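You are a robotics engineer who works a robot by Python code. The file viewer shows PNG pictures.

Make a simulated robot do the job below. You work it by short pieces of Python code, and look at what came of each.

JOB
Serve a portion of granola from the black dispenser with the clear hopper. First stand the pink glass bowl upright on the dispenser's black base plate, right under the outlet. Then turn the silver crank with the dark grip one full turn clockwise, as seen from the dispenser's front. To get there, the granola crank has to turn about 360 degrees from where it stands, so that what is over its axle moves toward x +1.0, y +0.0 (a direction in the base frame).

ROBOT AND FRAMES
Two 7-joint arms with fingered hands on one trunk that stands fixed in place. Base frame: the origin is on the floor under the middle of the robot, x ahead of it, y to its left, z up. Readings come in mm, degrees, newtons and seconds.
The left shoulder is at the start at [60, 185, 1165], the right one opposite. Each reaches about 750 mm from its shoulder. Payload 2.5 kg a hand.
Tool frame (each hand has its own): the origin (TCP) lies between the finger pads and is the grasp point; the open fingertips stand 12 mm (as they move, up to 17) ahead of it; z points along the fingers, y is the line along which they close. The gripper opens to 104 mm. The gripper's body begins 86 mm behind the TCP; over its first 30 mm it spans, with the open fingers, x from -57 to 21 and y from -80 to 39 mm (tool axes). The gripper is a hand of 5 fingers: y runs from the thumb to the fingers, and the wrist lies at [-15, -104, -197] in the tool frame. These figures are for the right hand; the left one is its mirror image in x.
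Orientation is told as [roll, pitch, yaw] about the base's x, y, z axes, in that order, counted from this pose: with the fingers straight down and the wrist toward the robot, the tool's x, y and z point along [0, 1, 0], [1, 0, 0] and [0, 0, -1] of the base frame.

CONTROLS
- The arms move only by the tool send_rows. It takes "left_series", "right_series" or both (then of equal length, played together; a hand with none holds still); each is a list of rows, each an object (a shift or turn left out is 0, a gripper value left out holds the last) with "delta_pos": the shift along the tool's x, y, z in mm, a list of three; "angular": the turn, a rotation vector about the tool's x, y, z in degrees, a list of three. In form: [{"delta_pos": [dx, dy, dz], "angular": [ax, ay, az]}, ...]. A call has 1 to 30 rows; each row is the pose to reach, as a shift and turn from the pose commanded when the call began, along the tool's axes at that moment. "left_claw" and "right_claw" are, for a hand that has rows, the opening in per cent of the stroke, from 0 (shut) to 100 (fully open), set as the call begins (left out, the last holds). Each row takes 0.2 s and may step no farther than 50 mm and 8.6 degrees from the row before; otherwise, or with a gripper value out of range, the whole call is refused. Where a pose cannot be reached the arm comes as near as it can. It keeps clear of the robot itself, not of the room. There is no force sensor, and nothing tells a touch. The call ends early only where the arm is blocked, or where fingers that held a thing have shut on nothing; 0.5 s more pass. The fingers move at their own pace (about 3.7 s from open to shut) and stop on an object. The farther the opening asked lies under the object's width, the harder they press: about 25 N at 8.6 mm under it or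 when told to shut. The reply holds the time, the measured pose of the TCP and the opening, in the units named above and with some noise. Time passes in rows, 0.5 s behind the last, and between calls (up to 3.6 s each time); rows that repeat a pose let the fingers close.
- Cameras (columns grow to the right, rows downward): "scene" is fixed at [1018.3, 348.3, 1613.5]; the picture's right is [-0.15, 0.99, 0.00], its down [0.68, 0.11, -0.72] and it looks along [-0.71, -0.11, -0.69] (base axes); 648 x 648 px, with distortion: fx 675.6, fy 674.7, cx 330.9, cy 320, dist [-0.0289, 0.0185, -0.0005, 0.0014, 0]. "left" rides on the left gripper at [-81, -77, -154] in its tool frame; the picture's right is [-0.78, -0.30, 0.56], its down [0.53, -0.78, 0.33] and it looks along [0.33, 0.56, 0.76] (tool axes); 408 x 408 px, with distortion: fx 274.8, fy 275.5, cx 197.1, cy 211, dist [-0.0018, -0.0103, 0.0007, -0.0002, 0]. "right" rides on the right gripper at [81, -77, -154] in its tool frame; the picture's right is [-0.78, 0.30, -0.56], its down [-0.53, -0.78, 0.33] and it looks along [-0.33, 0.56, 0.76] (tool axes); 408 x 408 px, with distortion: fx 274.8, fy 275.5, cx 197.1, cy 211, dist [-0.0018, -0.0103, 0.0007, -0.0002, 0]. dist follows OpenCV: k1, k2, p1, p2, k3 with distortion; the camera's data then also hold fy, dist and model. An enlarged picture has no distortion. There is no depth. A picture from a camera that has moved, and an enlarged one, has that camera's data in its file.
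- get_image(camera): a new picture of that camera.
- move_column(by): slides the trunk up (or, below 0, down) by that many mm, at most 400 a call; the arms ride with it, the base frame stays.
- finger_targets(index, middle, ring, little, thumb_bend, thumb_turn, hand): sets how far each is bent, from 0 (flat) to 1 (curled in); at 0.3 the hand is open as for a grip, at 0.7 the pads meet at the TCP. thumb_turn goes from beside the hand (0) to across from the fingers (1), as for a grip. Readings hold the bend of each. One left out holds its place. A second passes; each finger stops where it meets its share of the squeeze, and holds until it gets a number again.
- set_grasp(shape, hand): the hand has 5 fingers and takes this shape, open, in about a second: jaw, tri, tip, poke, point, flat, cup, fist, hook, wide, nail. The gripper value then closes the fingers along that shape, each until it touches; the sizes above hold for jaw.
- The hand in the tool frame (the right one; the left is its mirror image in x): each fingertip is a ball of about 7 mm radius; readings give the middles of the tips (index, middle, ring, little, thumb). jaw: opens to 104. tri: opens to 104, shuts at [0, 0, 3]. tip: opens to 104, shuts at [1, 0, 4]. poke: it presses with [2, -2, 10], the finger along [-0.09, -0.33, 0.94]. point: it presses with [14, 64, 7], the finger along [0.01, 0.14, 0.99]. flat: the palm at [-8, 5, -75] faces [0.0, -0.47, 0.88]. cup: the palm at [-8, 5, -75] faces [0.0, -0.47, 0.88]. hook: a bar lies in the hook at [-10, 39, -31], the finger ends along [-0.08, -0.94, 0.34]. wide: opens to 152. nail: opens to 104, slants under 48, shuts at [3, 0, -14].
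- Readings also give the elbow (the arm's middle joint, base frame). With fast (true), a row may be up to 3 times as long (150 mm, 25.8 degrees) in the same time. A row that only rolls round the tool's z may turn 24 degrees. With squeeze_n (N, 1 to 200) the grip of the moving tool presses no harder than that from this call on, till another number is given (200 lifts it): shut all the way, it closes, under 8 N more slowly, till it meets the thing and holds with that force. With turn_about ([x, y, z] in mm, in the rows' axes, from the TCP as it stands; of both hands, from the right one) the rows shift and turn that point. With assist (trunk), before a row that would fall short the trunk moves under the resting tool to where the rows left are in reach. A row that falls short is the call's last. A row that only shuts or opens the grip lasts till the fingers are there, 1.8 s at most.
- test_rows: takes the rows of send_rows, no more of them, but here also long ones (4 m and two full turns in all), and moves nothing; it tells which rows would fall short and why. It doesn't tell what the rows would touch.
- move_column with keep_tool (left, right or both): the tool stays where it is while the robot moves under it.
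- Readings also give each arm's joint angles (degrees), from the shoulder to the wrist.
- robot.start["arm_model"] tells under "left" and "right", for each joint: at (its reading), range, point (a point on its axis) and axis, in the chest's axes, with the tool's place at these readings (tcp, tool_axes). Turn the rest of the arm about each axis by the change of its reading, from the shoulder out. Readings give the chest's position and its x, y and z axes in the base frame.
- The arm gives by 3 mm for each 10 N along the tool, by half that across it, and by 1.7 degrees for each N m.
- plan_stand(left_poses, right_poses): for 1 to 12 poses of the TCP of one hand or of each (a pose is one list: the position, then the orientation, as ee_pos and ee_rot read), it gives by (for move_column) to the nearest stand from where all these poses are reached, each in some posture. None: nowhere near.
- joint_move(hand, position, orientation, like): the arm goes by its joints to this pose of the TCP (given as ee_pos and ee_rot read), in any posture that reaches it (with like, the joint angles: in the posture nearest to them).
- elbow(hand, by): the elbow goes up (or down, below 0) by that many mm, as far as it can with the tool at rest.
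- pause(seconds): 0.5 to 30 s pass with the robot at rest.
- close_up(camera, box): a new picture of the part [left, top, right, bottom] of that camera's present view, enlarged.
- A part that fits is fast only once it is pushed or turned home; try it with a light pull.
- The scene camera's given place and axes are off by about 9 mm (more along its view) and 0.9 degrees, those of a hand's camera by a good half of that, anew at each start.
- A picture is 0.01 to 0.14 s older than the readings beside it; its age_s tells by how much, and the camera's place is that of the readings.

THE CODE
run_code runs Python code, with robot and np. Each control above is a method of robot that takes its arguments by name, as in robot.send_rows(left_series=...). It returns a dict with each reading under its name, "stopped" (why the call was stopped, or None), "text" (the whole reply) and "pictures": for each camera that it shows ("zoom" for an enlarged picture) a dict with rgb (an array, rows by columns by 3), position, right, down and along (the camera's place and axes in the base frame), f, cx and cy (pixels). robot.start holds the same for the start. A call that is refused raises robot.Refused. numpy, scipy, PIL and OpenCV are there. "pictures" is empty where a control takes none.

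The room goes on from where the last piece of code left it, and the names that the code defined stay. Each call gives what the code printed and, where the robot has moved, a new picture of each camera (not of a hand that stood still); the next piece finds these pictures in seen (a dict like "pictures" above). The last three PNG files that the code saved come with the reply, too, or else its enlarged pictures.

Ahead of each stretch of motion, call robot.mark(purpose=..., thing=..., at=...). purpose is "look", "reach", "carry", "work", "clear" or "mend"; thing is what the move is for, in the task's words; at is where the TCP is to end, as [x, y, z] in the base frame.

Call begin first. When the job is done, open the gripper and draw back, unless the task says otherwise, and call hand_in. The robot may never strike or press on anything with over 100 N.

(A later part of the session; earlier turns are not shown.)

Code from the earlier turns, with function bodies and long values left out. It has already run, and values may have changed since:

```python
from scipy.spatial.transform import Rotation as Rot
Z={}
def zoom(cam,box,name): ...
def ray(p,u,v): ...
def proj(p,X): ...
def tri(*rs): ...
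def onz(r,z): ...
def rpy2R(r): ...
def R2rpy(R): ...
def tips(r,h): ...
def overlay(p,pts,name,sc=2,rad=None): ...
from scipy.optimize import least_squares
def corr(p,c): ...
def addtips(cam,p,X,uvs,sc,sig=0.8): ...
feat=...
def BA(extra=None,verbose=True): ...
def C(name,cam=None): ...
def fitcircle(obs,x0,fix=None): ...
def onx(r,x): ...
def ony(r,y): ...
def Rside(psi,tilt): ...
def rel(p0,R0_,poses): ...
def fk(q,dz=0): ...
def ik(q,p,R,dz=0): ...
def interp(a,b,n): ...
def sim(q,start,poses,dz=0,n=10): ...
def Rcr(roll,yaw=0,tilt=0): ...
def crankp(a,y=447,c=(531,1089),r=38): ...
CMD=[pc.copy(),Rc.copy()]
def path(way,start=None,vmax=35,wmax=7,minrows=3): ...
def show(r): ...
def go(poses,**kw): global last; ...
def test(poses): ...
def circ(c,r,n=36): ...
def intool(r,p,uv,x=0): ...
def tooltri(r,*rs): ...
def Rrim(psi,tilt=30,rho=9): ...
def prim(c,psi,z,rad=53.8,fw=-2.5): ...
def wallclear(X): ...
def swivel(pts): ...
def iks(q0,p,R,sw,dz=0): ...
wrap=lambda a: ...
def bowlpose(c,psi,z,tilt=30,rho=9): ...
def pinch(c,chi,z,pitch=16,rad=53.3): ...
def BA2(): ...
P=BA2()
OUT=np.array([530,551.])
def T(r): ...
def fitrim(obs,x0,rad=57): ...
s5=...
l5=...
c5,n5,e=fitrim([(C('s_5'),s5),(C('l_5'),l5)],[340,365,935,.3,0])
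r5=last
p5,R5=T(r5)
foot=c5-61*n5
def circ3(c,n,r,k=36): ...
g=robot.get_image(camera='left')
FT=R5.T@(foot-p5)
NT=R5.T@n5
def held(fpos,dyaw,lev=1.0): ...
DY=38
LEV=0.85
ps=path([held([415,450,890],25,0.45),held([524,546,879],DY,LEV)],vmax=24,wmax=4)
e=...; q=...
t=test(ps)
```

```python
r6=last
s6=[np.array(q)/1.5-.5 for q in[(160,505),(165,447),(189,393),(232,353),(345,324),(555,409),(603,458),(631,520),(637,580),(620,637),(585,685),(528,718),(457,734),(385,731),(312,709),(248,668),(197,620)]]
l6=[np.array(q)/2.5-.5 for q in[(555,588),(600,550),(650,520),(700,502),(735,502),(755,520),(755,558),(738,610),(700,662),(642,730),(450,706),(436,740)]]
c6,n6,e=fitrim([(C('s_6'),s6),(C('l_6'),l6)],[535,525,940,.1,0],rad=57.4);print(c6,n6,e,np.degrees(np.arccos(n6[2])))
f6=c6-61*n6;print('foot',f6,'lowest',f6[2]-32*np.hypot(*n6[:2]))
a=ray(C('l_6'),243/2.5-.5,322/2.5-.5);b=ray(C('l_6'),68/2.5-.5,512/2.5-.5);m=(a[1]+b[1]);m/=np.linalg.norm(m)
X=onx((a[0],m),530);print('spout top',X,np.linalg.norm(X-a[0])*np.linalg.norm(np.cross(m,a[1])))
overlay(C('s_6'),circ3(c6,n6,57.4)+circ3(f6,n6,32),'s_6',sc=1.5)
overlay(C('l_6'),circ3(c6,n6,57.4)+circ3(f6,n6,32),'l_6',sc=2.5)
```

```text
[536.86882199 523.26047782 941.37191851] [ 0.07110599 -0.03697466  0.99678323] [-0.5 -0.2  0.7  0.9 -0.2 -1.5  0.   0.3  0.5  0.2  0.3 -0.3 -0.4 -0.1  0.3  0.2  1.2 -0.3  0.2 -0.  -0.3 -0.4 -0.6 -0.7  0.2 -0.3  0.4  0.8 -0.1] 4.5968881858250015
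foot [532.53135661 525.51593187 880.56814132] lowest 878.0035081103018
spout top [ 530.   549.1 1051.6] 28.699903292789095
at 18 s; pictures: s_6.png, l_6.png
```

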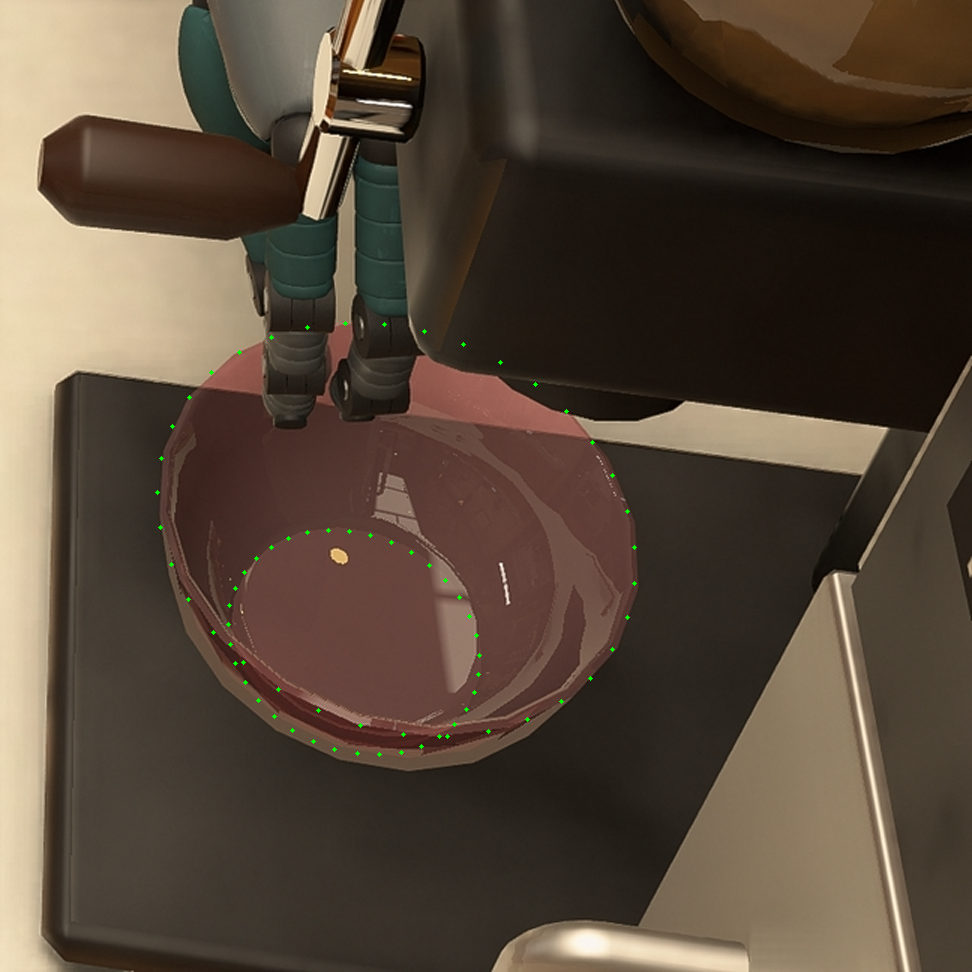

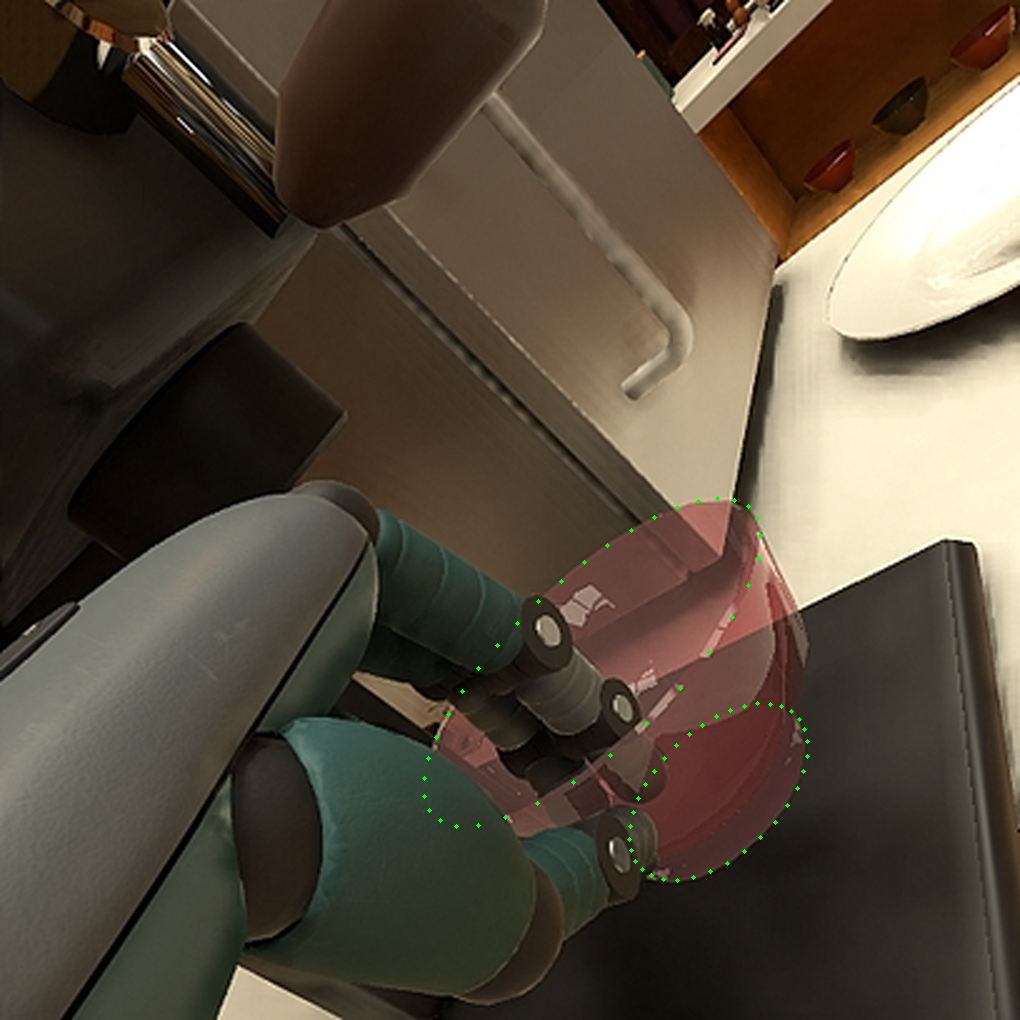

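```python
OUT=np.array([530,550.])
p5,R5=T(r6);FT=R5.T@(f6-p5);NT=R5.T@n6
ps=path([held([530,548,873],2,0.5),held([530,550,862.5],2,0.6)],vmax=7,wmax=2)
t=test(ps);print(len(ps),t)
if t.startswith('every'):
    robot.mark(purpose='carry',thing='pink glass bowl',at=ps[-1][0].tolist())
    r=go(ps)
    pts=circ([*OUT,924.5],57.4)+circ([*OUT,863.5],32)
    zoom('scene',[448,390,648,590],'s_7');overlay(C('s_7'),pts,'s_7',sc=1.5)
    zoom('left',[100,120,320,340],'l_7');overlay(C('l_7'),pts,'l_7',sc=2.5)
```

```text
7 every row is in reach
left fingertips at the last pose, as now bent (base frame): [[488.0, 526.0, 912.0], [484.0, 543.0, 912.0], [438.0, 542.0, 968.0], [431.0, 552.0, 973.0], [474.0, 530.0, 907.0]]
stopped None
time 19.9
left_ee_pos [479.7, 532.0, 913.2]
left_ee_rot [2.2, -28.4, 18.9]
left_opening 2.2
left_bend [0.71, 0.7, 1.0, 1.0, 0.68, 1.0]
left_fingertips [[-8.4, 4.5, 3.9], [9.8, 5.7, 3.6], [24.6, -4.8, -65.3], [37.0, -4.8, -71.2], [-0.1, -7.2, 2.4]]
left_joint angles [116.0, 92.0, -142.6, 91.1, -3.8, -19.0, 99.1]
left_elbow [69.2, 454.3, 1152.4]
chest position [4.3, 3.0, 1166.7]
cmd [480.1 533.4 910.9] [  2.  -28.3  19.2]
s_7 {'position': array([1018.3,  348.3, 1613.5]), 'right': array([-0.1542,  0.988 ,  0.    ]), 'down': array([ 0.6847,  0.1068, -0.721 ]), 'along': array([-0.7124, -0.1111, -0.693 ]), 'f': 2162.5, 'cx': -374.4, 'cy': -224.6, 'age_s': 0.033, 'rgb': (648, 648, 3)}
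l_7 {'position': array([ 374.9,  402.6, 1008.1]), 'right': array([ 0.2642, -0.7073, -0.6557]), 'down': array([-0.6826,  0.3432, -0.6452]), 'along': array([ 0.6814,  0.618 , -0.3922]), 'f': 508.6, 'cx': 179.9, 'cy': 168.9, 'age_s': 0.036, 'rgb': (408, 408, 3)}
at 20 s; pictures: scene, left, s_7.png, l_7.png
```

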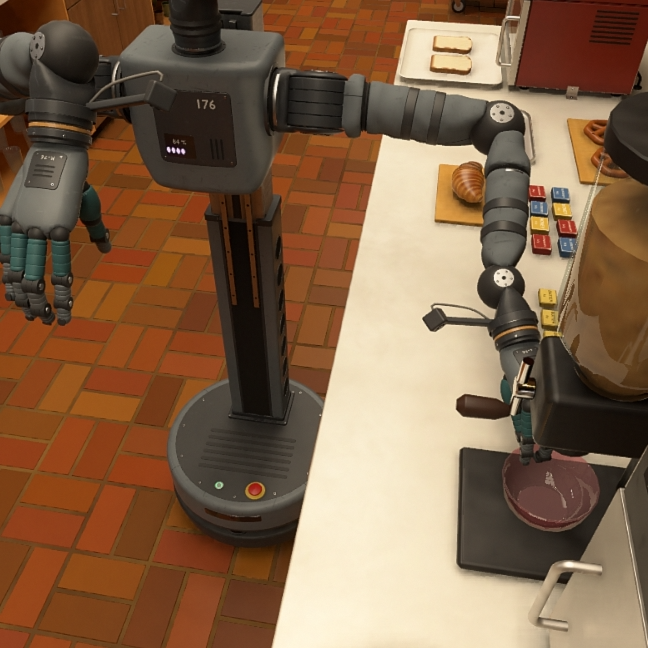

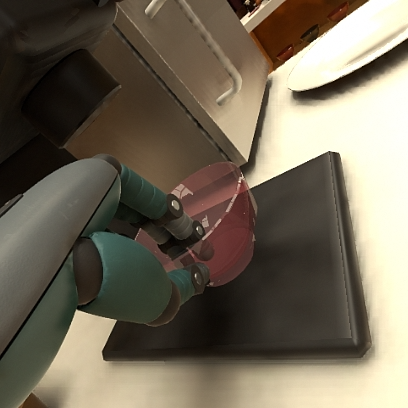

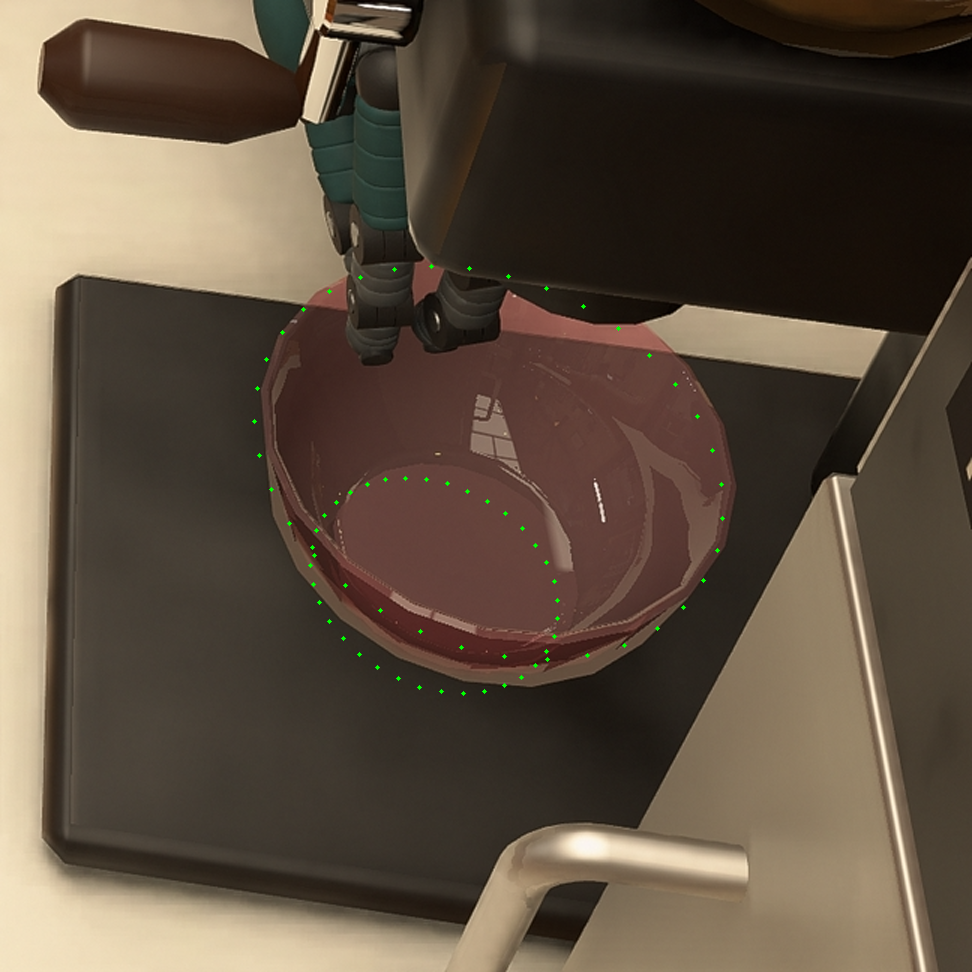

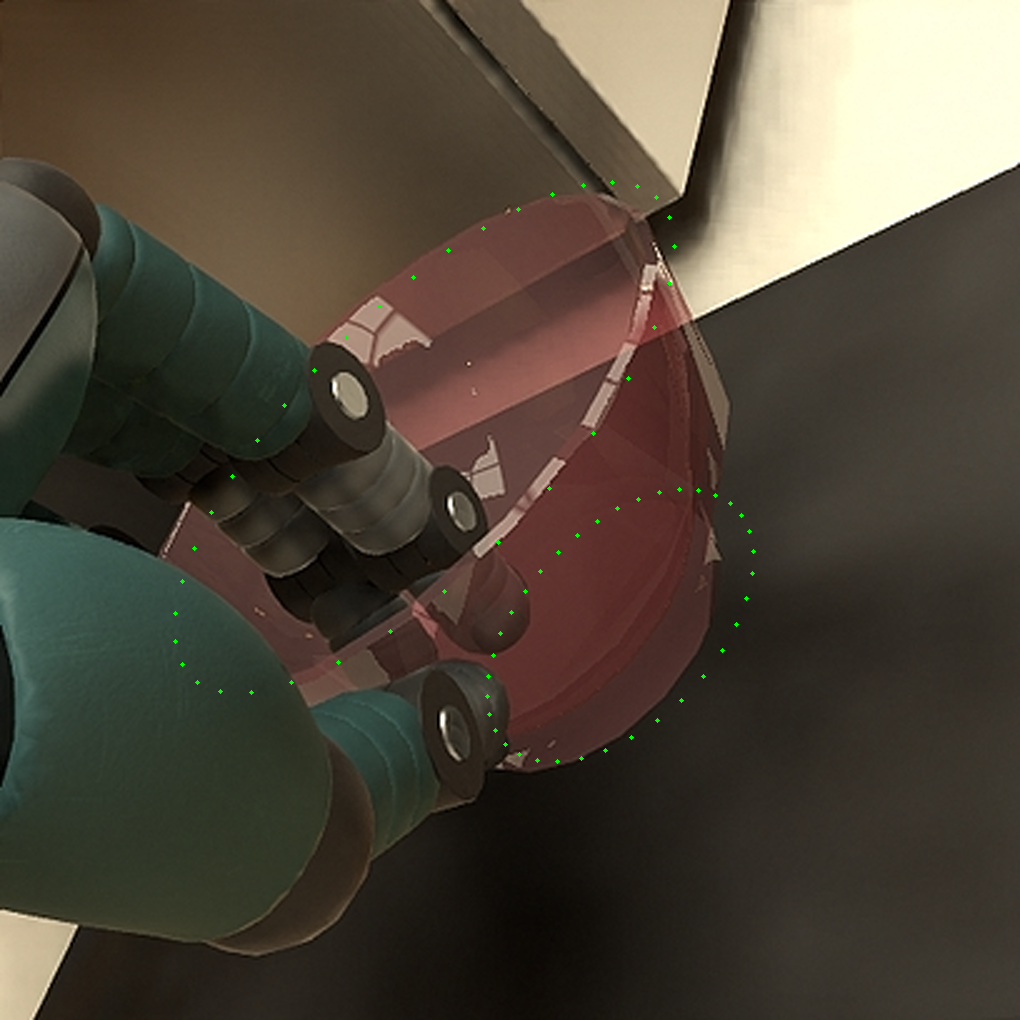

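```python
r7=last
s7=[np.array(q)/1.5-.5 for q in[(262,392),(276,336),(311,295),(665,341),(700,380),(726,431),(736,489),(724,546),(692,592),(640,626),(575,641),(505,639),(432,620),(365,585),(311,530),(272,462)]]
l7=[np.array(q)/2.5-.5 for q in[(350,315),(420,262),(490,220),(550,198),(600,193),(640,215),(657,255),(645,320),(612,400),(560,470),(490,548),(188,505),(162,555)]]
c7,n7,e=fitrim([(C('s_7'),s7),(C('l_7'),l7)],[530,550,925,0,0],rad=57.4);print(c7,n7,e,np.degrees(np.arccos(n7[2])))
f7=c7-61*n7;print('foot',f7,'lowest',f7[2]-32*np.hypot(*n7[:2]))
zoom('left',[170,135,408,373],'l_7p');overlay(C('l_7p'),[P['pl_near'],P['pl_far']]+circ3(f7,n7,32),'l_7p',sc=2.5)
```

```text
[526.71169608 551.9003638  927.07522974] [ 0.00529979 -0.03806969  0.99926103] [ 0.3  0.9  0.6 -0.1  0.3  0.4  0.4  0.3  0.3  0.3 -0.  -0.1  0.3  0.7 -0.   0.1  0.  -0.1  0.2  0.2  0.2 -0.6 -0.3 -0.4  0.4  0.1  0.3 -0.2 -0.1] 2.2028100380339017
foot [526.3884087  554.22261474 866.12030676] lowest 864.8903286063934
l_7p {'position': array([ 374.9,  402.6, 1008.1]), 'right': array([ 0.2642, -0.7073, -0.6557]), 'down': array([-0.6826,  0.3432, -0.6452]), 'along': array([ 0.6814,  0.618 , -0.3922]), 'f': 466.5, 'cx': 46.0, 'cy': 130.3, 'age_s': 0.036, 'rgb': (408, 408, 3)}
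at 20 s; pictures: l_7p.png
```

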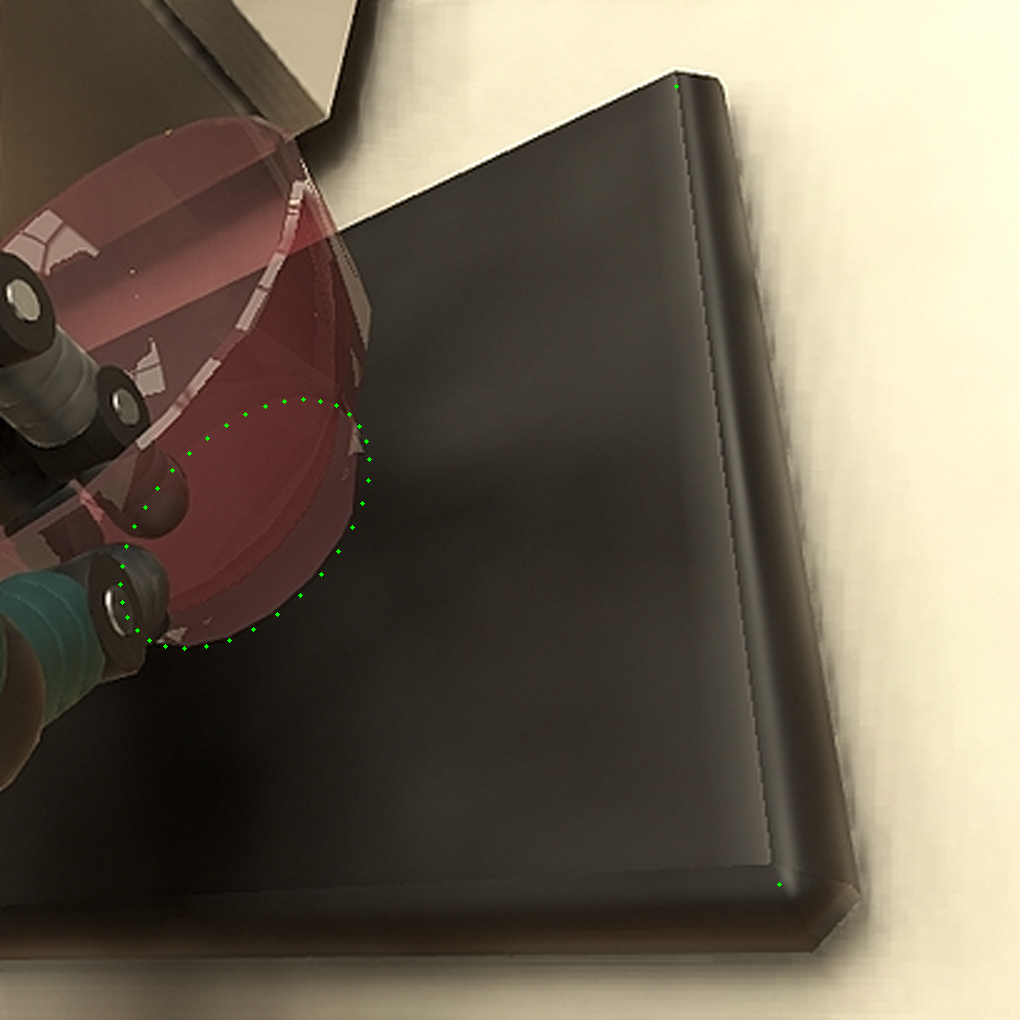

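```python
def handmodel(o):
    h=o/2+7;S=[]
    def seg(a,b,r):
        for t in np.linspace(0,1,4):S.append([*(np.array(a)*(1-t)+np.array(b)*t),r])
    seg((0,-h,3),(0,-h*.75-10,-18),9.5);seg((0,-h*.75-10,-18),(0,-32,-52),11);seg((0,-34,-65),(0,-41,-97),18)
    seg((-8,h,3),(-9,18+h*.45,-35),9.5);seg((-9,18+h*.45,-35),(-12,28,-78),12)
    seg((8,h,3),(9,31+h*.42,-32),10);seg((9,31+h*.42,-32),(9,30,-76),12)
    seg((28,28,-78),(28,8,-34),10);seg((28,8,-34),(25,-15,-50),9);seg((47,22,-85),(42,8,-48),10)
    for x in(-8,15,42):seg((x,18,-88),(x,-45,-135),17)
    seg((15,-62,-145),(15,-104,-197),42);seg((-81,-77,-154),(-88,-88,-170),20);seg((-85,-85,-165),(0,-75,-160),20)
    return np.array(S)
def dbox(X,lo,hi): return np.linalg.norm(np.maximum(np.maximum(np.array(lo)-X,X-np.array(hi)),0),axis=1)
def dcyl(X,c,r,z0,z1): return np.hypot(np.maximum(np.hypot(X[:,0]-c[0],X[:,1]-c[1])-r,0),np.maximum(np.maximum(z0-X[:,2],X[:,2]-z1),0))
def clear(p,R,o):
    S=handmodel(o);X=p+S[:,:3]@R.T
    D=dict(body=dbox(X,[474,496,1050],[586,700,1135]),hop=dcyl(X,[530,565],85,1135,1450),out=dcyl(X,OUT,29,1019,1050),knob=dbox(X,[518,422,1038],[542,482,1062]),arm=dbox(X,[516,477,1045],[544,496,1131]),bowl=dcyl(X,[526.5,553.5],57.5,865,927),top=X[:,2]-850,warm=dbox(X,[675,505,850],[950,900,1250]))
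    return {k:round(float((v-S[:,3]).min())) for k,v in D.items()}
p0=CMD[0]+[0,0,-1.5];R0_=CMD[1]
def between(Ra,Rb,t): return Ra@Rot.from_rotvec(Rot.from_matrix(Ra.T@Rb).as_rotvec()*t).as_matrix()
KC=(530,1088.5);KR=38
Rk=Rcr(0)
way=[(p0+[-6,-2,25],R0_),(p0+[-35,-35,42],between(R0_,Rk,0.08)),(np.array([440,415,990.]),between(R0_,Rk,0.42)),(np.array([480,372,1035.]),between(R0_,Rk,0.8)),(crankp(0,395,KC,KR),Rk)]
psK=path(way,start=(p0,R0_),vmax=22,wmax=7)
q=np.array(last['left_joint angles'])
for p,R in psK:
    q,e=ik(q,p,R);print(p.round(0),q.round(0),round(e,3),clear(p,R,45))
print(len(psK),test([(p0,R0_)]+psK+[(crankp(a,449,KC,KR),Rk) for a in(0,60,120,180,240,300,365)]))
```

```text
[479. 533. 917.] [ 116.   91. -142.   90.   -1.  -18.   97.] 0.0 {'body': 33, 'hop': 112, 'out': 27, 'knob': 57, 'arm': 54, 'bowl': -8, 'top': 41, 'warm': 158}
[475. 532. 932.] [ 121.   95. -141.   92.   13.  -19.   80.] 0.0 {'body': 21, 'hop': 99, 'out': 20, 'knob': 52, 'arm': 48, 'bowl': 6, 'top': 56, 'warm': 161}
[464. 524. 942.] [ 124.   99. -139.   98.   20.  -25.   66.] 0.0 {'body': 19, 'hop': 89, 'out': 22, 'knob': 52, 'arm': 50, 'bowl': 16, 'top': 66, 'warm': 173}
[448. 506. 948.] [ 125.  104. -137.  106.   19.  -33.   60.] 0.0 {'body': 27, 'hop': 86, 'out': 33, 'knob': 58, 'arm': 57, 'bowl': 23, 'top': 72, 'warm': 188}
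[444. 489. 956.] [ 125.  104. -137.  113.   16.  -41.   60.] 0.0 {'body': 25, 'hop': 82, 'out': 44, 'knob': 51, 'arm': 52, 'bowl': 35, 'top': 80, 'warm': 193}
[442. 469. 964.] [ 125.  100. -138.  118.   12.  -52.   62.] 0.0 {'body': 33, 'hop': 81, 'out': 60, 'knob': 45, 'arm': 47, 'bowl': 51, 'top': 89, 'warm': 197}
[441. 449. 973.] [ 124.   94. -139.  123.   10.  -63.   63.] 0.0 {'body': 47, 'hop': 88, 'out': 77, 'knob': 41, 'arm': 50, 'bowl': 69, 'top': 99, 'warm': 202}
[440. 430. 981.] [ 122.   86. -139.  126.   10.  -73.   65.] 0.0 {'body': 66, 'hop': 101, 'out': 91, 'knob': 38, 'arm': 62, 'bowl': 87, 'top': 108, 'warm': 209}
[440. 415. 990.] [ 121.   79. -140.  128.   11.  -82.   65.] 0.0 {'body': 75, 'hop': 114, 'out': 102, 'knob': 38, 'arm': 73, 'bowl': 104, 'top': 118, 'warm': 214}
[442. 403. 999.] [ 120.   71. -140.  128.   14.  -89.   65.] 0.0 {'body': 82, 'hop': 124, 'out': 112, 'knob': 42, 'arm': 77, 'bowl': 117, 'top': 129, 'warm': 216}
[ 448.  392. 1009.] [ 118.   63. -139.  127.   17.  -95.   64.] 0.0 {'body': 91, 'hop': 130, 'out': 121, 'knob': 41, 'arm': 81, 'bowl': 129, 'top': 140, 'warm': 216}
[ 457.  382. 1018.] [ 117.   55. -139.  124.   21.  -99.   62.] 0.0 {'body': 99, 'hop': 133, 'out': 129, 'knob': 38, 'arm': 85, 'bowl': 139, 'top': 133, 'warm': 213}
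[ 468.  375. 1027.] [ 116.   49. -139.  120.   23. -102.   59.] 0.0 {'body': 106, 'hop': 131, 'out': 134, 'knob': 37, 'arm': 89, 'bowl': 147, 'top': 126, 'warm': 208}
[ 479.  372. 1034.] [ 115.   44. -139.  115.   25. -103.   55.] 0.0 {'body': 109, 'hop': 128, 'out': 135, 'knob': 36, 'arm': 90, 'bowl': 152, 'top': 117, 'warm': 201}
[ 493.  375. 1041.] [ 113.   40. -140.  110.   25. -103.   51.] 0.0 {'body': 107, 'hop': 121, 'out': 132, 'knob': 33, 'arm': 88, 'bowl': 152, 'top': 109, 'warm': 188}
[ 512.  384. 1046.] [ 111.   38. -141.  103.   24. -101.   45.] 0.0 {'body': 99, 'hop': 112, 'out': 124, 'knob': 25, 'arm': 80, 'bowl': 148, 'top': 100, 'warm': 168}
[ 525.  392. 1049.] [ 110.   36. -141.   99.   22.  -99.   42.] 0.0 {'body': 91, 'hop': 106, 'out': 118, 'knob': 20, 'arm': 73, 'bowl': 145, 'top': 95, 'warm': 154}
[ 530.  395. 1050.] [ 109.   36. -141.   97.   22.  -98.   40.] 0.0 {'body': 88, 'hop': 104, 'out': 116, 'knob': 20, 'arm': 71, 'bowl': 144, 'top': 92, 'warm': 147}
18 every row is in reach
left fingertips at the last pose, as now bent (base frame): [[530.0, 452.0, 1044.0], [531.0, 451.0, 1062.0], [520.0, 383.0, 1077.0], [520.0, 377.0, 1089.0], [517.0, 450.0, 1053.0]]
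at 20 s; pictures: scene
```

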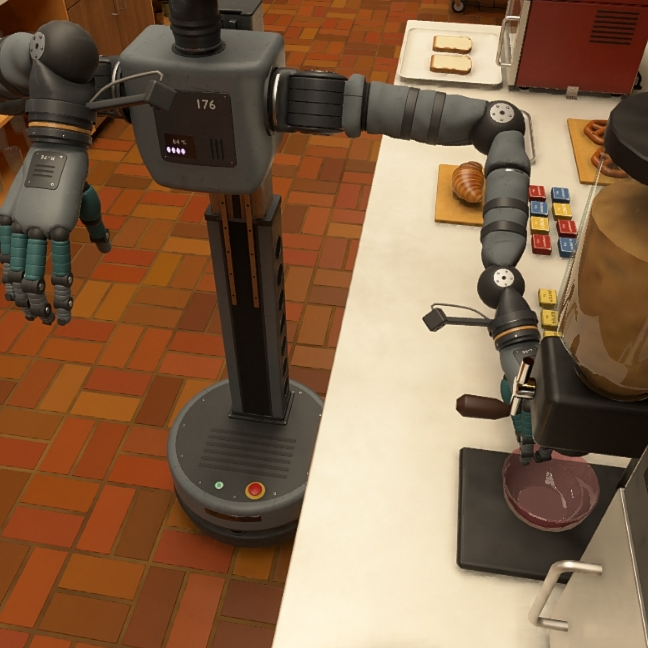

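```python
robot.mark(purpose='clear',thing='pink glass bowl',at=p0.tolist())
r=go([(p0,R0_)]*3,left_claw=42)
pts=circ([*OUT,926],57.4)+circ([*OUT,865],32)
zoom('scene',[448,390,648,590],'s_8');overlay(C('s_8'),pts,'s_8',sc=1.5)
zoom('left',[100,120,320,340],'l_8');overlay(C('l_8'),pts,'l_8',sc=2.5)
```

```text
stopped None
time 21.0
left_ee_pos [480.2, 532.7, 909.6]
left_ee_rot [2.2, -28.3, 18.9]
left_opening 31.6
left_bend [0.58, 0.58, 0.99, 1.0, 0.58, 1.0]
left_fingertips [[-8.0, 23.1, 4.0], [8.8, 23.1, 3.2], [24.9, -6.7, -60.8], [36.8, -6.8, -67.0], [0.1, -23.3, 1.8]]
left_joint angles [115.8, 91.4, -143.2, 90.5, -5.8, -18.7, 101.8]
left_elbow [69.9, 454.4, 1153.7]
chest position [4.1, 2.9, 1166.7]
cmd [480.1 533.4 909.4] [  2.  -28.3  19.2]
s_8 {'position': array([1018.3,  348.3, 1613.5]), 'right': array([-0.1542,  0.988 ,  0.    ]), 'down': array([ 0.6847,  0.1068, -0.721 ]), 'along': array([-0.7124, -0.1111, -0.693 ]), 'f': 2162.5, 'cx': -374.4, 'cy': -224.6, 'age_s': 0.028, 'rgb': (648, 648, 3)}
l_8 {'position': array([ 375.1,  404.6, 1005. ]), 'right': array([ 0.2618, -0.7079, -0.656 ]), 'down': array([-0.6853,  0.3423, -0.6428]), 'along': array([ 0.6796,  0.6179, -0.3954]), 'f': 508.6, 'cx': 179.9, 'cy': 168.9, 'age_s': 0.032, 'rgb': (408, 408, 3)}
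at 21 s; pictures: scene, left, s_8.png, l_8.png
```

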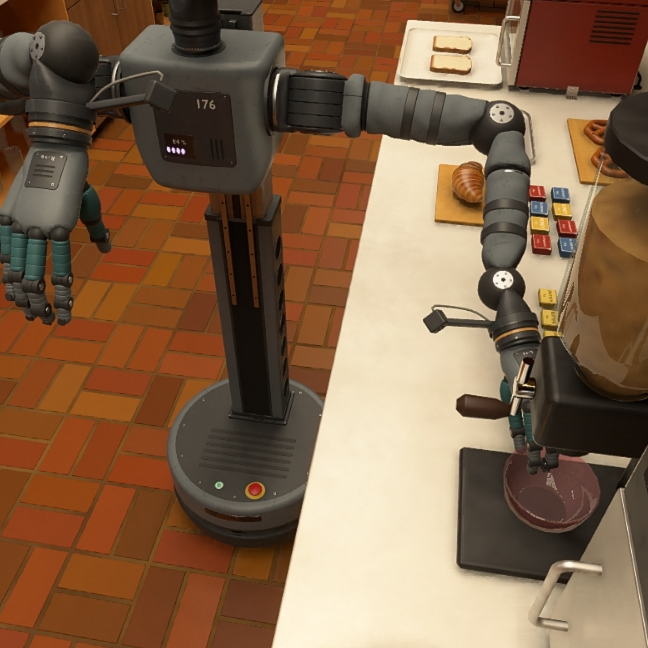

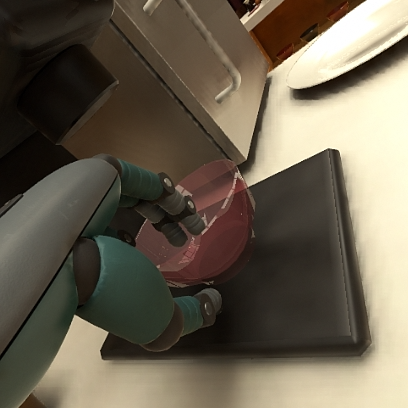

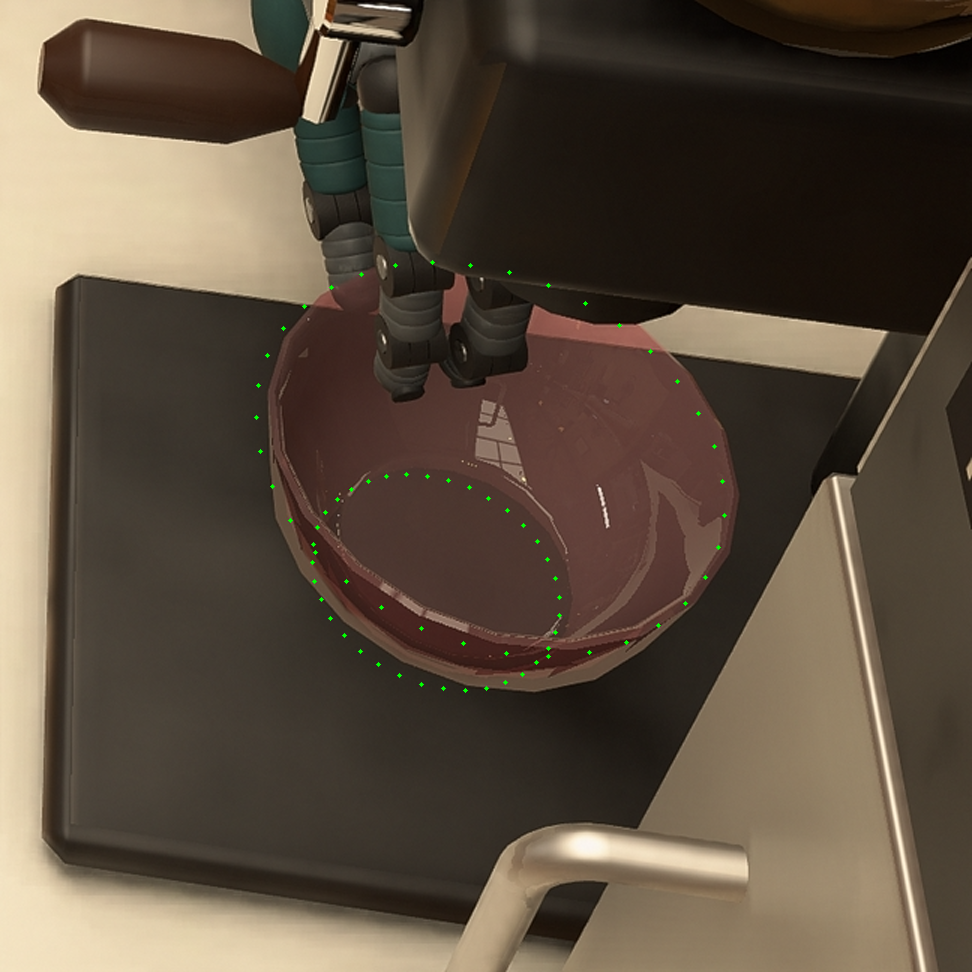

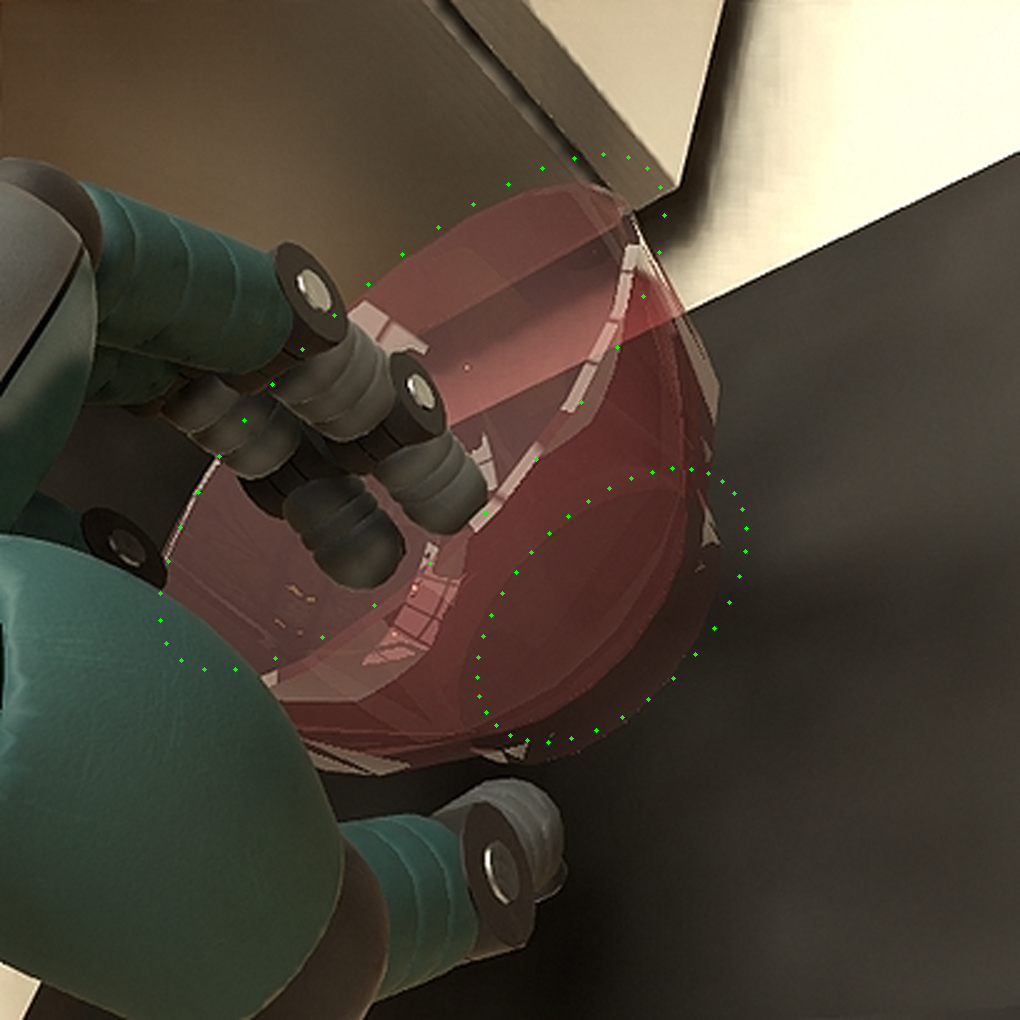

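```python
robot.mark(purpose='reach',thing='dark grip of the silver crank',at=crankp(0,449,KC,KR).tolist())
r=go(psK)
pts=[P[k] for k in('gtip','groot','hub','stub')]+list(tips(r,'left'))
zoom('scene',[400,320,560,480],'s_9');overlay(C('s_9'),pts,'s_9',sc=1.5)
zoom('left',[90,130,290,330],'l_9');overlay(C('l_9'),pts,'l_9',sc=2.5)
zoom('scene',[490,430,610,550],'s_9b');overlay(C('s_9b'),circ([*OUT,925],57.4),'s_9b',sc=1.5)
```

```text
stopped None
time 25.2
left_ee_pos [528.2, 394.1, 1054.3]
left_ee_rot [90.0, -0.2, 0.0]
left_opening 44.0
left_bend [0.53, 0.53, 0.95, 0.96, 0.54, 1.0]
left_fingertips [[-9.1, 28.7, 3.7], [8.9, 28.6, 3.7], [24.7, -6.5, -55.8], [35.5, -7.9, -61.9], [-0.2, -29.9, 3.5]]
left_joint angles [102.2, 42.6, -128.1, 98.9, 12.6, -102.9, 31.6]
left_elbow [266.9, 355.9, 1200.4]
chest position [6.1, 1.0, 1167.2]
cmd [ 530.   395.  1050.5] [90.  0.  0.]
s_9 {'position': array([1018.3,  348.3, 1613.5]), 'right': array([-0.1542,  0.988 ,  0.    ]), 'down': array([ 0.6847,  0.1068, -0.721 ]), 'along': array([-0.7124, -0.1111, -0.693 ]), 'f': 2720.8, 'cx': -278.0, 'cy': -0.1, 'age_s': 0.046, 'rgb': (648, 648, 3)}
l_9 {'position': array([450.4, 238. , 971.2]), 'right': array([-0.2947,  0.5566, -0.7768]), 'down': array([-0.7773,  0.3332,  0.5336]), 'along': array([0.5558, 0.761 , 0.3345]), 'f': 559.9, 'cx': 218.4, 'cy': 165.4, 'age_s': 0.05, 'rgb': (408, 408, 3)}
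s_9b {'position': array([1018.3,  348.3, 1613.5]), 'right': array([-0.1542,  0.988 ,  0.    ]), 'down': array([ 0.6847,  0.1068, -0.721 ]), 'along': array([-0.7124, -0.1111, -0.693 ]), 'f': 3604.7, 'cx': -849.5, 'cy': -588.8, 'age_s': 0.046, 'rgb': (648, 648, 3)}
at 25 s; pictures: scene, left, s_9.png, l_9.png, s_9b.png
```

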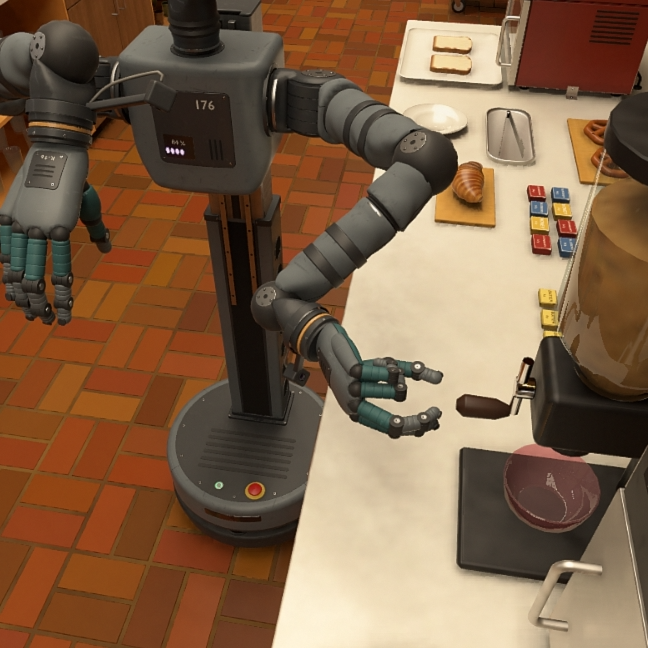

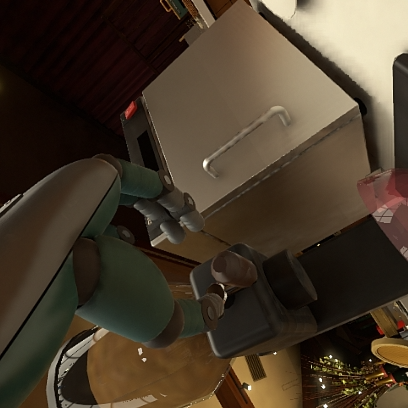

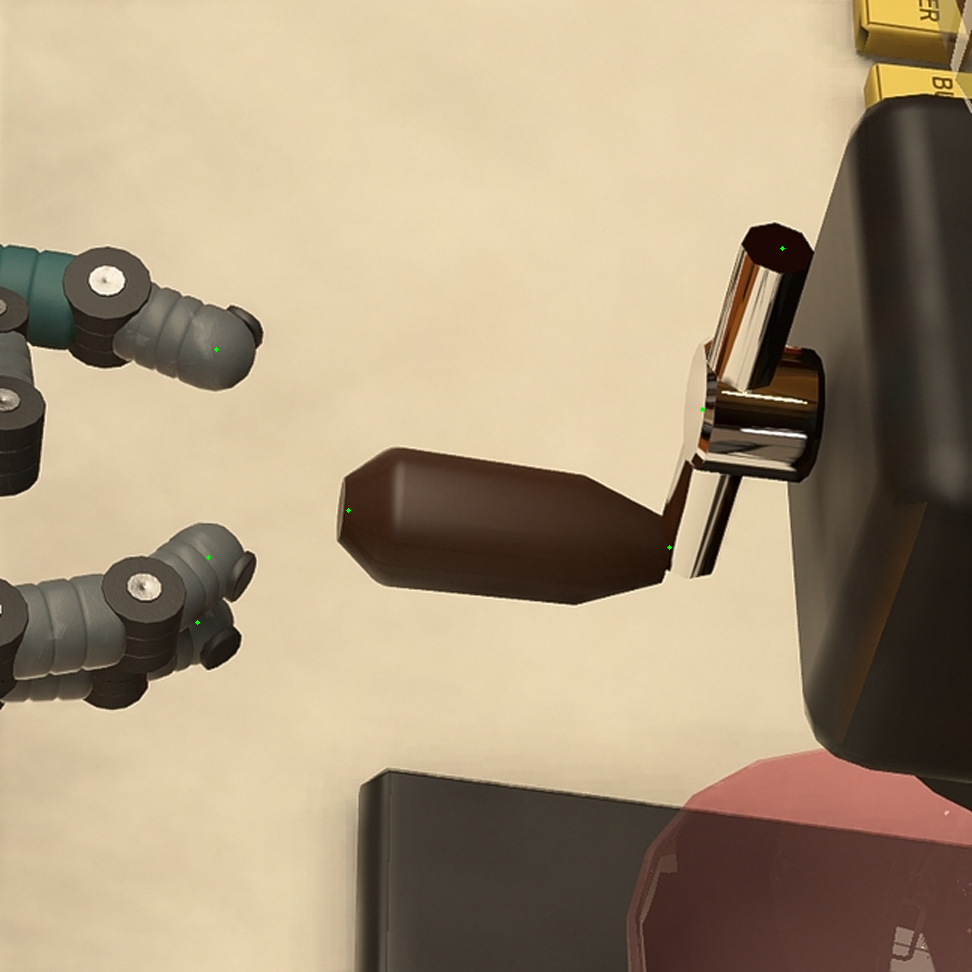

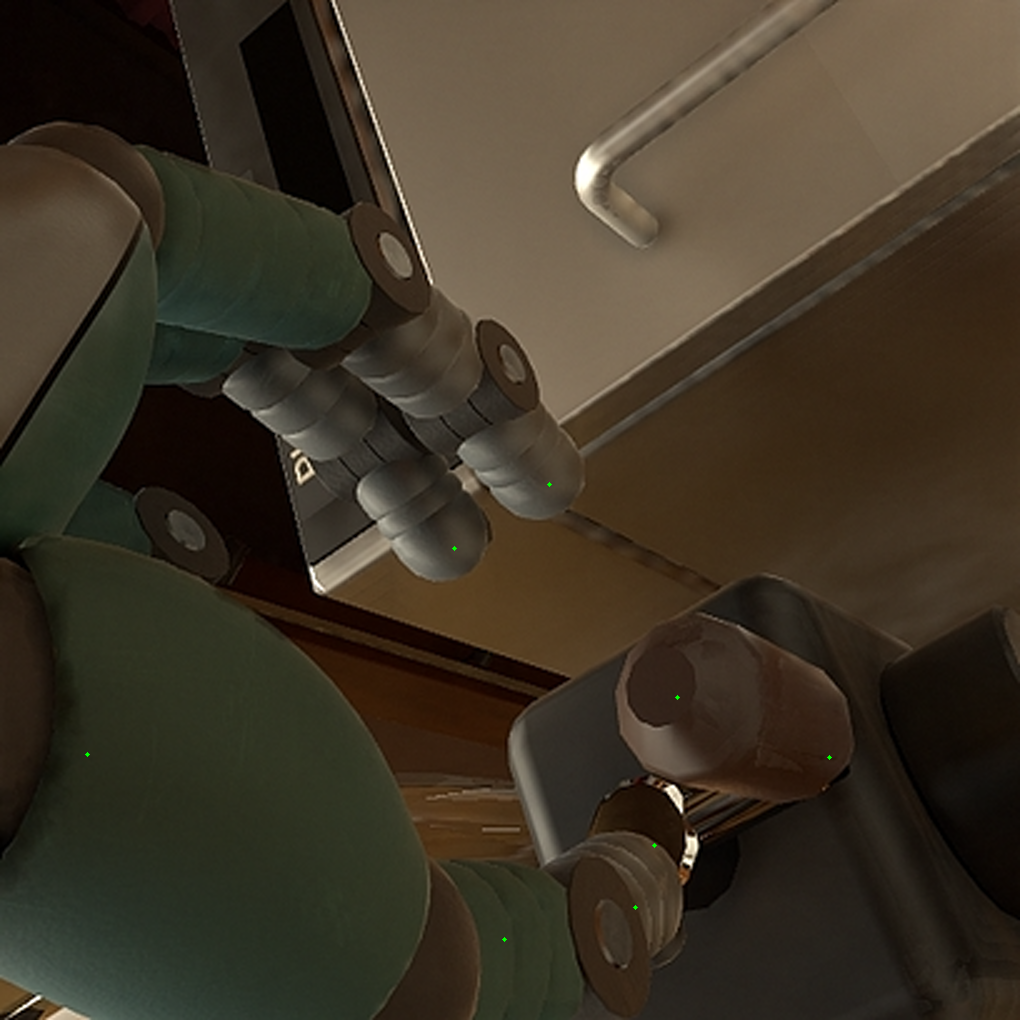

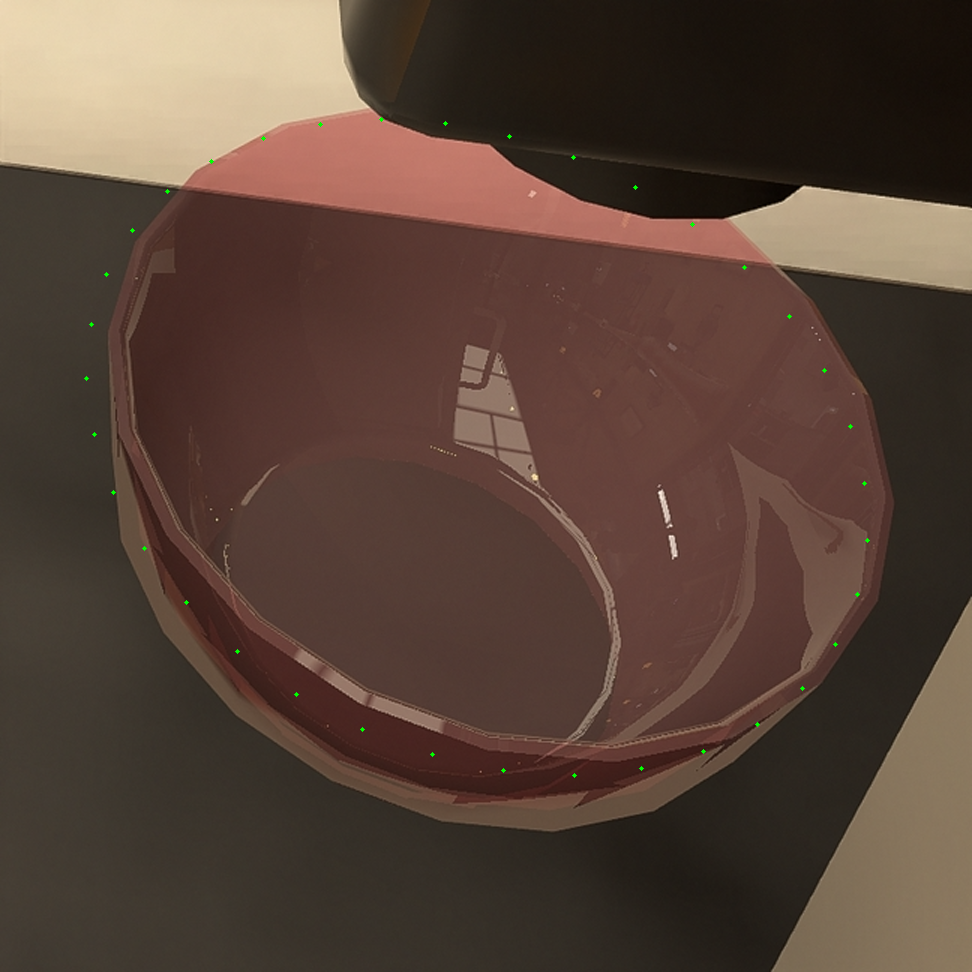

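```python
r9=last
addtips('left',Z['l_9'],tips(r9,'left'),[(538,473),(441,537),None,None,None],2.5,sig=.6)
addtips('scene',Z['s_9'],tips(r9,'left'),[(197,628),(206,562),None,None,(216,350)],1.5,sig=.5)
feat['gtip']+= [('left',Z['l_9'],(661/2.5-.5,683/2.5-.5)),('scene',Z['s_9'],(342/1.5-.5,510/1.5-.5))]
feat['handle']+=[('left',Z['l_9'],(648/2.5-.5,235/2.5-.5))]
feat['hub']+=[('scene',Z['s_9'],(694/1.5-.5,404/1.5-.5))]
feat['groot']+=[('left',Z['l_6'],(305/2.5-.5,196/2.5-.5))]
feat['pl_near']+=[('left',Z['l_7p'],(771/2.5-.5,864/2.5-.5))]
feat['pl_far']+=[('left',Z['l_7p'],(675/2.5-.5,73/2.5-.5))]
P=BA2()
print('direct',tooltri(r9,ray(C('l_9'),661/2.5-.5,683/2.5-.5),ray(C('s_9'),342/1.5-.5,510/1.5-.5)))
print('mid tip',tooltri(r9,ray(C('l_9'),441/2.5-.5,537/2.5-.5),ray(C('s_9'),206/1.5-.5,562/1.5-.5)),r9['left_fingertips'][1])
X0=P['gtip'][0]
for nm,uv in dict(tip=(342,510),root=(667,546),hub=(694,404),stub=(777,248),armend=(692,560),e1=(490,461),e2=(480,595)).items(): print(nm,onx(ray(C('s_9'),*(np.array(uv)/1.5-.5)),X0))
```

```text
cost 59.79409845970132 160
[-0.3  0.8 -0.8  0.6 -0.3  0.5 -1.4  0.4  0.   0.  -0.2  0.4 -1.  -1.6 -0.3 -2.4 -0.4 -2.9 -1.1 -2.8 -2.1 -2.6 -1.1 -4.7  0.4  0.2 -0.   0.1 -0.9 -1.7 -0.5 -1.7 -0.2 -2.6 -0.5 -0.2 -0.4 -0.3  0.9
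  0.1  0.4  0.4 -1.3  0.  -0.1  1.  -0.5  1.5  1.5  0.5  0.8  0.4  2.2  1.2  3.   1.3  0.1 -1.4  0.9 -0.9  0.1  0.2]
scene [  7.1   -1.94 -15.6    0.78   0.18  -0.4 ]
left [-0.62  1.57  4.12  0.2   0.17  0.04]
right [  1.49  -0.73 -10.18   0.15   0.04  -0.02]
pl_near [445.7 456.3 864.6]
pl_far [615.1 456.1 865. ]
gtip [ 530.9  422.6 1050.4]
groot [ 530.   480.1 1051.4]
hub [ 529.8  478.9 1088.7]
stub [ 529.6  484.8 1129.5]
handle [ 711.3  552.7 1059.2]
corner [1058.2  249.3  852.2]
rim [311.4 315.4 910.8  57.1]
outlet [ 530.3  551.  1018.9   28.2]
direct (array([-3.4,  3.1, 28.1]), [0.3, 0.3])
mid tip (array([10.3, 30.3,  3.2]), [0.1, 0.1]) [8.9, 28.6, 3.7]
tip [ 530.9  422.2 1050.9]
root [ 530.9  480.2 1052.2]
hub [ 530.9  477.8 1090.4]
stub [ 530.9  483.7 1130.8]
armend [ 530.9  485.2 1049.2]
e1 [ 530.9  446.  1069.1]
e2 [ 530.9  450.  1032. ]
at 25 s; pictures: none, as the robot has not moved
```

```python
KC=(530.3,1089.0);KR=38.4
ps=path([(crankp(0,449,KC,KR)+[0.8,0,-2.5],Rk)],vmax=16)
r=go(ps)
print('target',crankp(0,449,KC,KR))
if np.linalg.norm(np.array(r['left_ee_pos'])-crankp(0,449,KC,KR))<2.6:
    r=go([tuple(CMD)],left_claw=0,squeeze_n=12)
zoom('scene',[420,335,560,475],'s_10');overlay(C('s_10'),tips(r,'left'),'s_10',sc=1.5)
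zoom('left',[120,190,280,350],'l_10');overlay(C('l_10'),tips(r,'left'),'l_10',sc=2.5)
```

```text
stopped None
time 26.9
left_ee_pos [529.6, 446.6, 1051.2]
left_ee_rot [90.0, -0.2, 0.0]
left_opening 44.0
left_bend [0.53, 0.53, 0.95, 0.96, 0.54, 1.0]
left_fingertips [[-9.1, 28.7, 3.7], [8.9, 28.6, 3.7], [24.7, -6.5, -55.8], [35.5, -7.9, -61.9], [-0.2, -29.9, 3.5]]
left_joint angles [99.4, 51.6, -124.3, 96.5, 5.4, -94.9, 27.6]
left_elbow [240.6, 385.1, 1183.5]
chest position [5.3, 1.0, 1164.2]
cmd [ 531.1  449.  1048.1] [90.  0.  0.]
target [ 530.3  449.  1050.6]
stopped None
time 29.7
left_ee_pos [529.4, 446.5, 1051.3]
left_ee_rot [90.1, -0.2, 0.3]
left_opening 18.5
left_bend [0.64, 0.64, 1.0, 1.0, 0.63, 1.0]
left_fingertips [[-8.9, 14.9, 3.0], [9.4, 14.5, 2.0], [24.7, -5.8, -64.9], [37.5, -4.7, -69.9], [-0.6, -16.9, 3.1]]
left_joint angles [99.2, 51.3, -124.2, 96.1, 5.5, -95.0, 27.6]
left_elbow [241.6, 385.4, 1183.0]
chest position [4.7, 2.4, 1163.9]
cmd [ 531.1  449.  1048.1] [90.  0.  0.]
s_10 {'position': array([1018.3,  348.3, 1613.5]), 'right': array([-0.1542,  0.988 ,  0.    ]), 'down': array([ 0.6847,  0.1068, -0.721 ]), 'along': array([-0.7124, -0.1111, -0.693 ]), 'f': 3110.2, 'cx': -410.1, 'cy': -69.4, 'age_s': 0.046, 'rgb': (648, 648, 3)}
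l_10 {'position': array([452.7, 289.6, 966.8]), 'right': array([-0.2968,  0.5564, -0.7761]), 'down': array([-0.7791,  0.3288,  0.5337]), 'along': array([0.5522, 0.7631, 0.3359]), 'f': 699.9, 'cx': 196.5, 'cy': 53.9, 'age_s': 0.05, 'rgb': (408, 408, 3)}
at 30 s; pictures: scene, left, s_10.png, l_10.png
```

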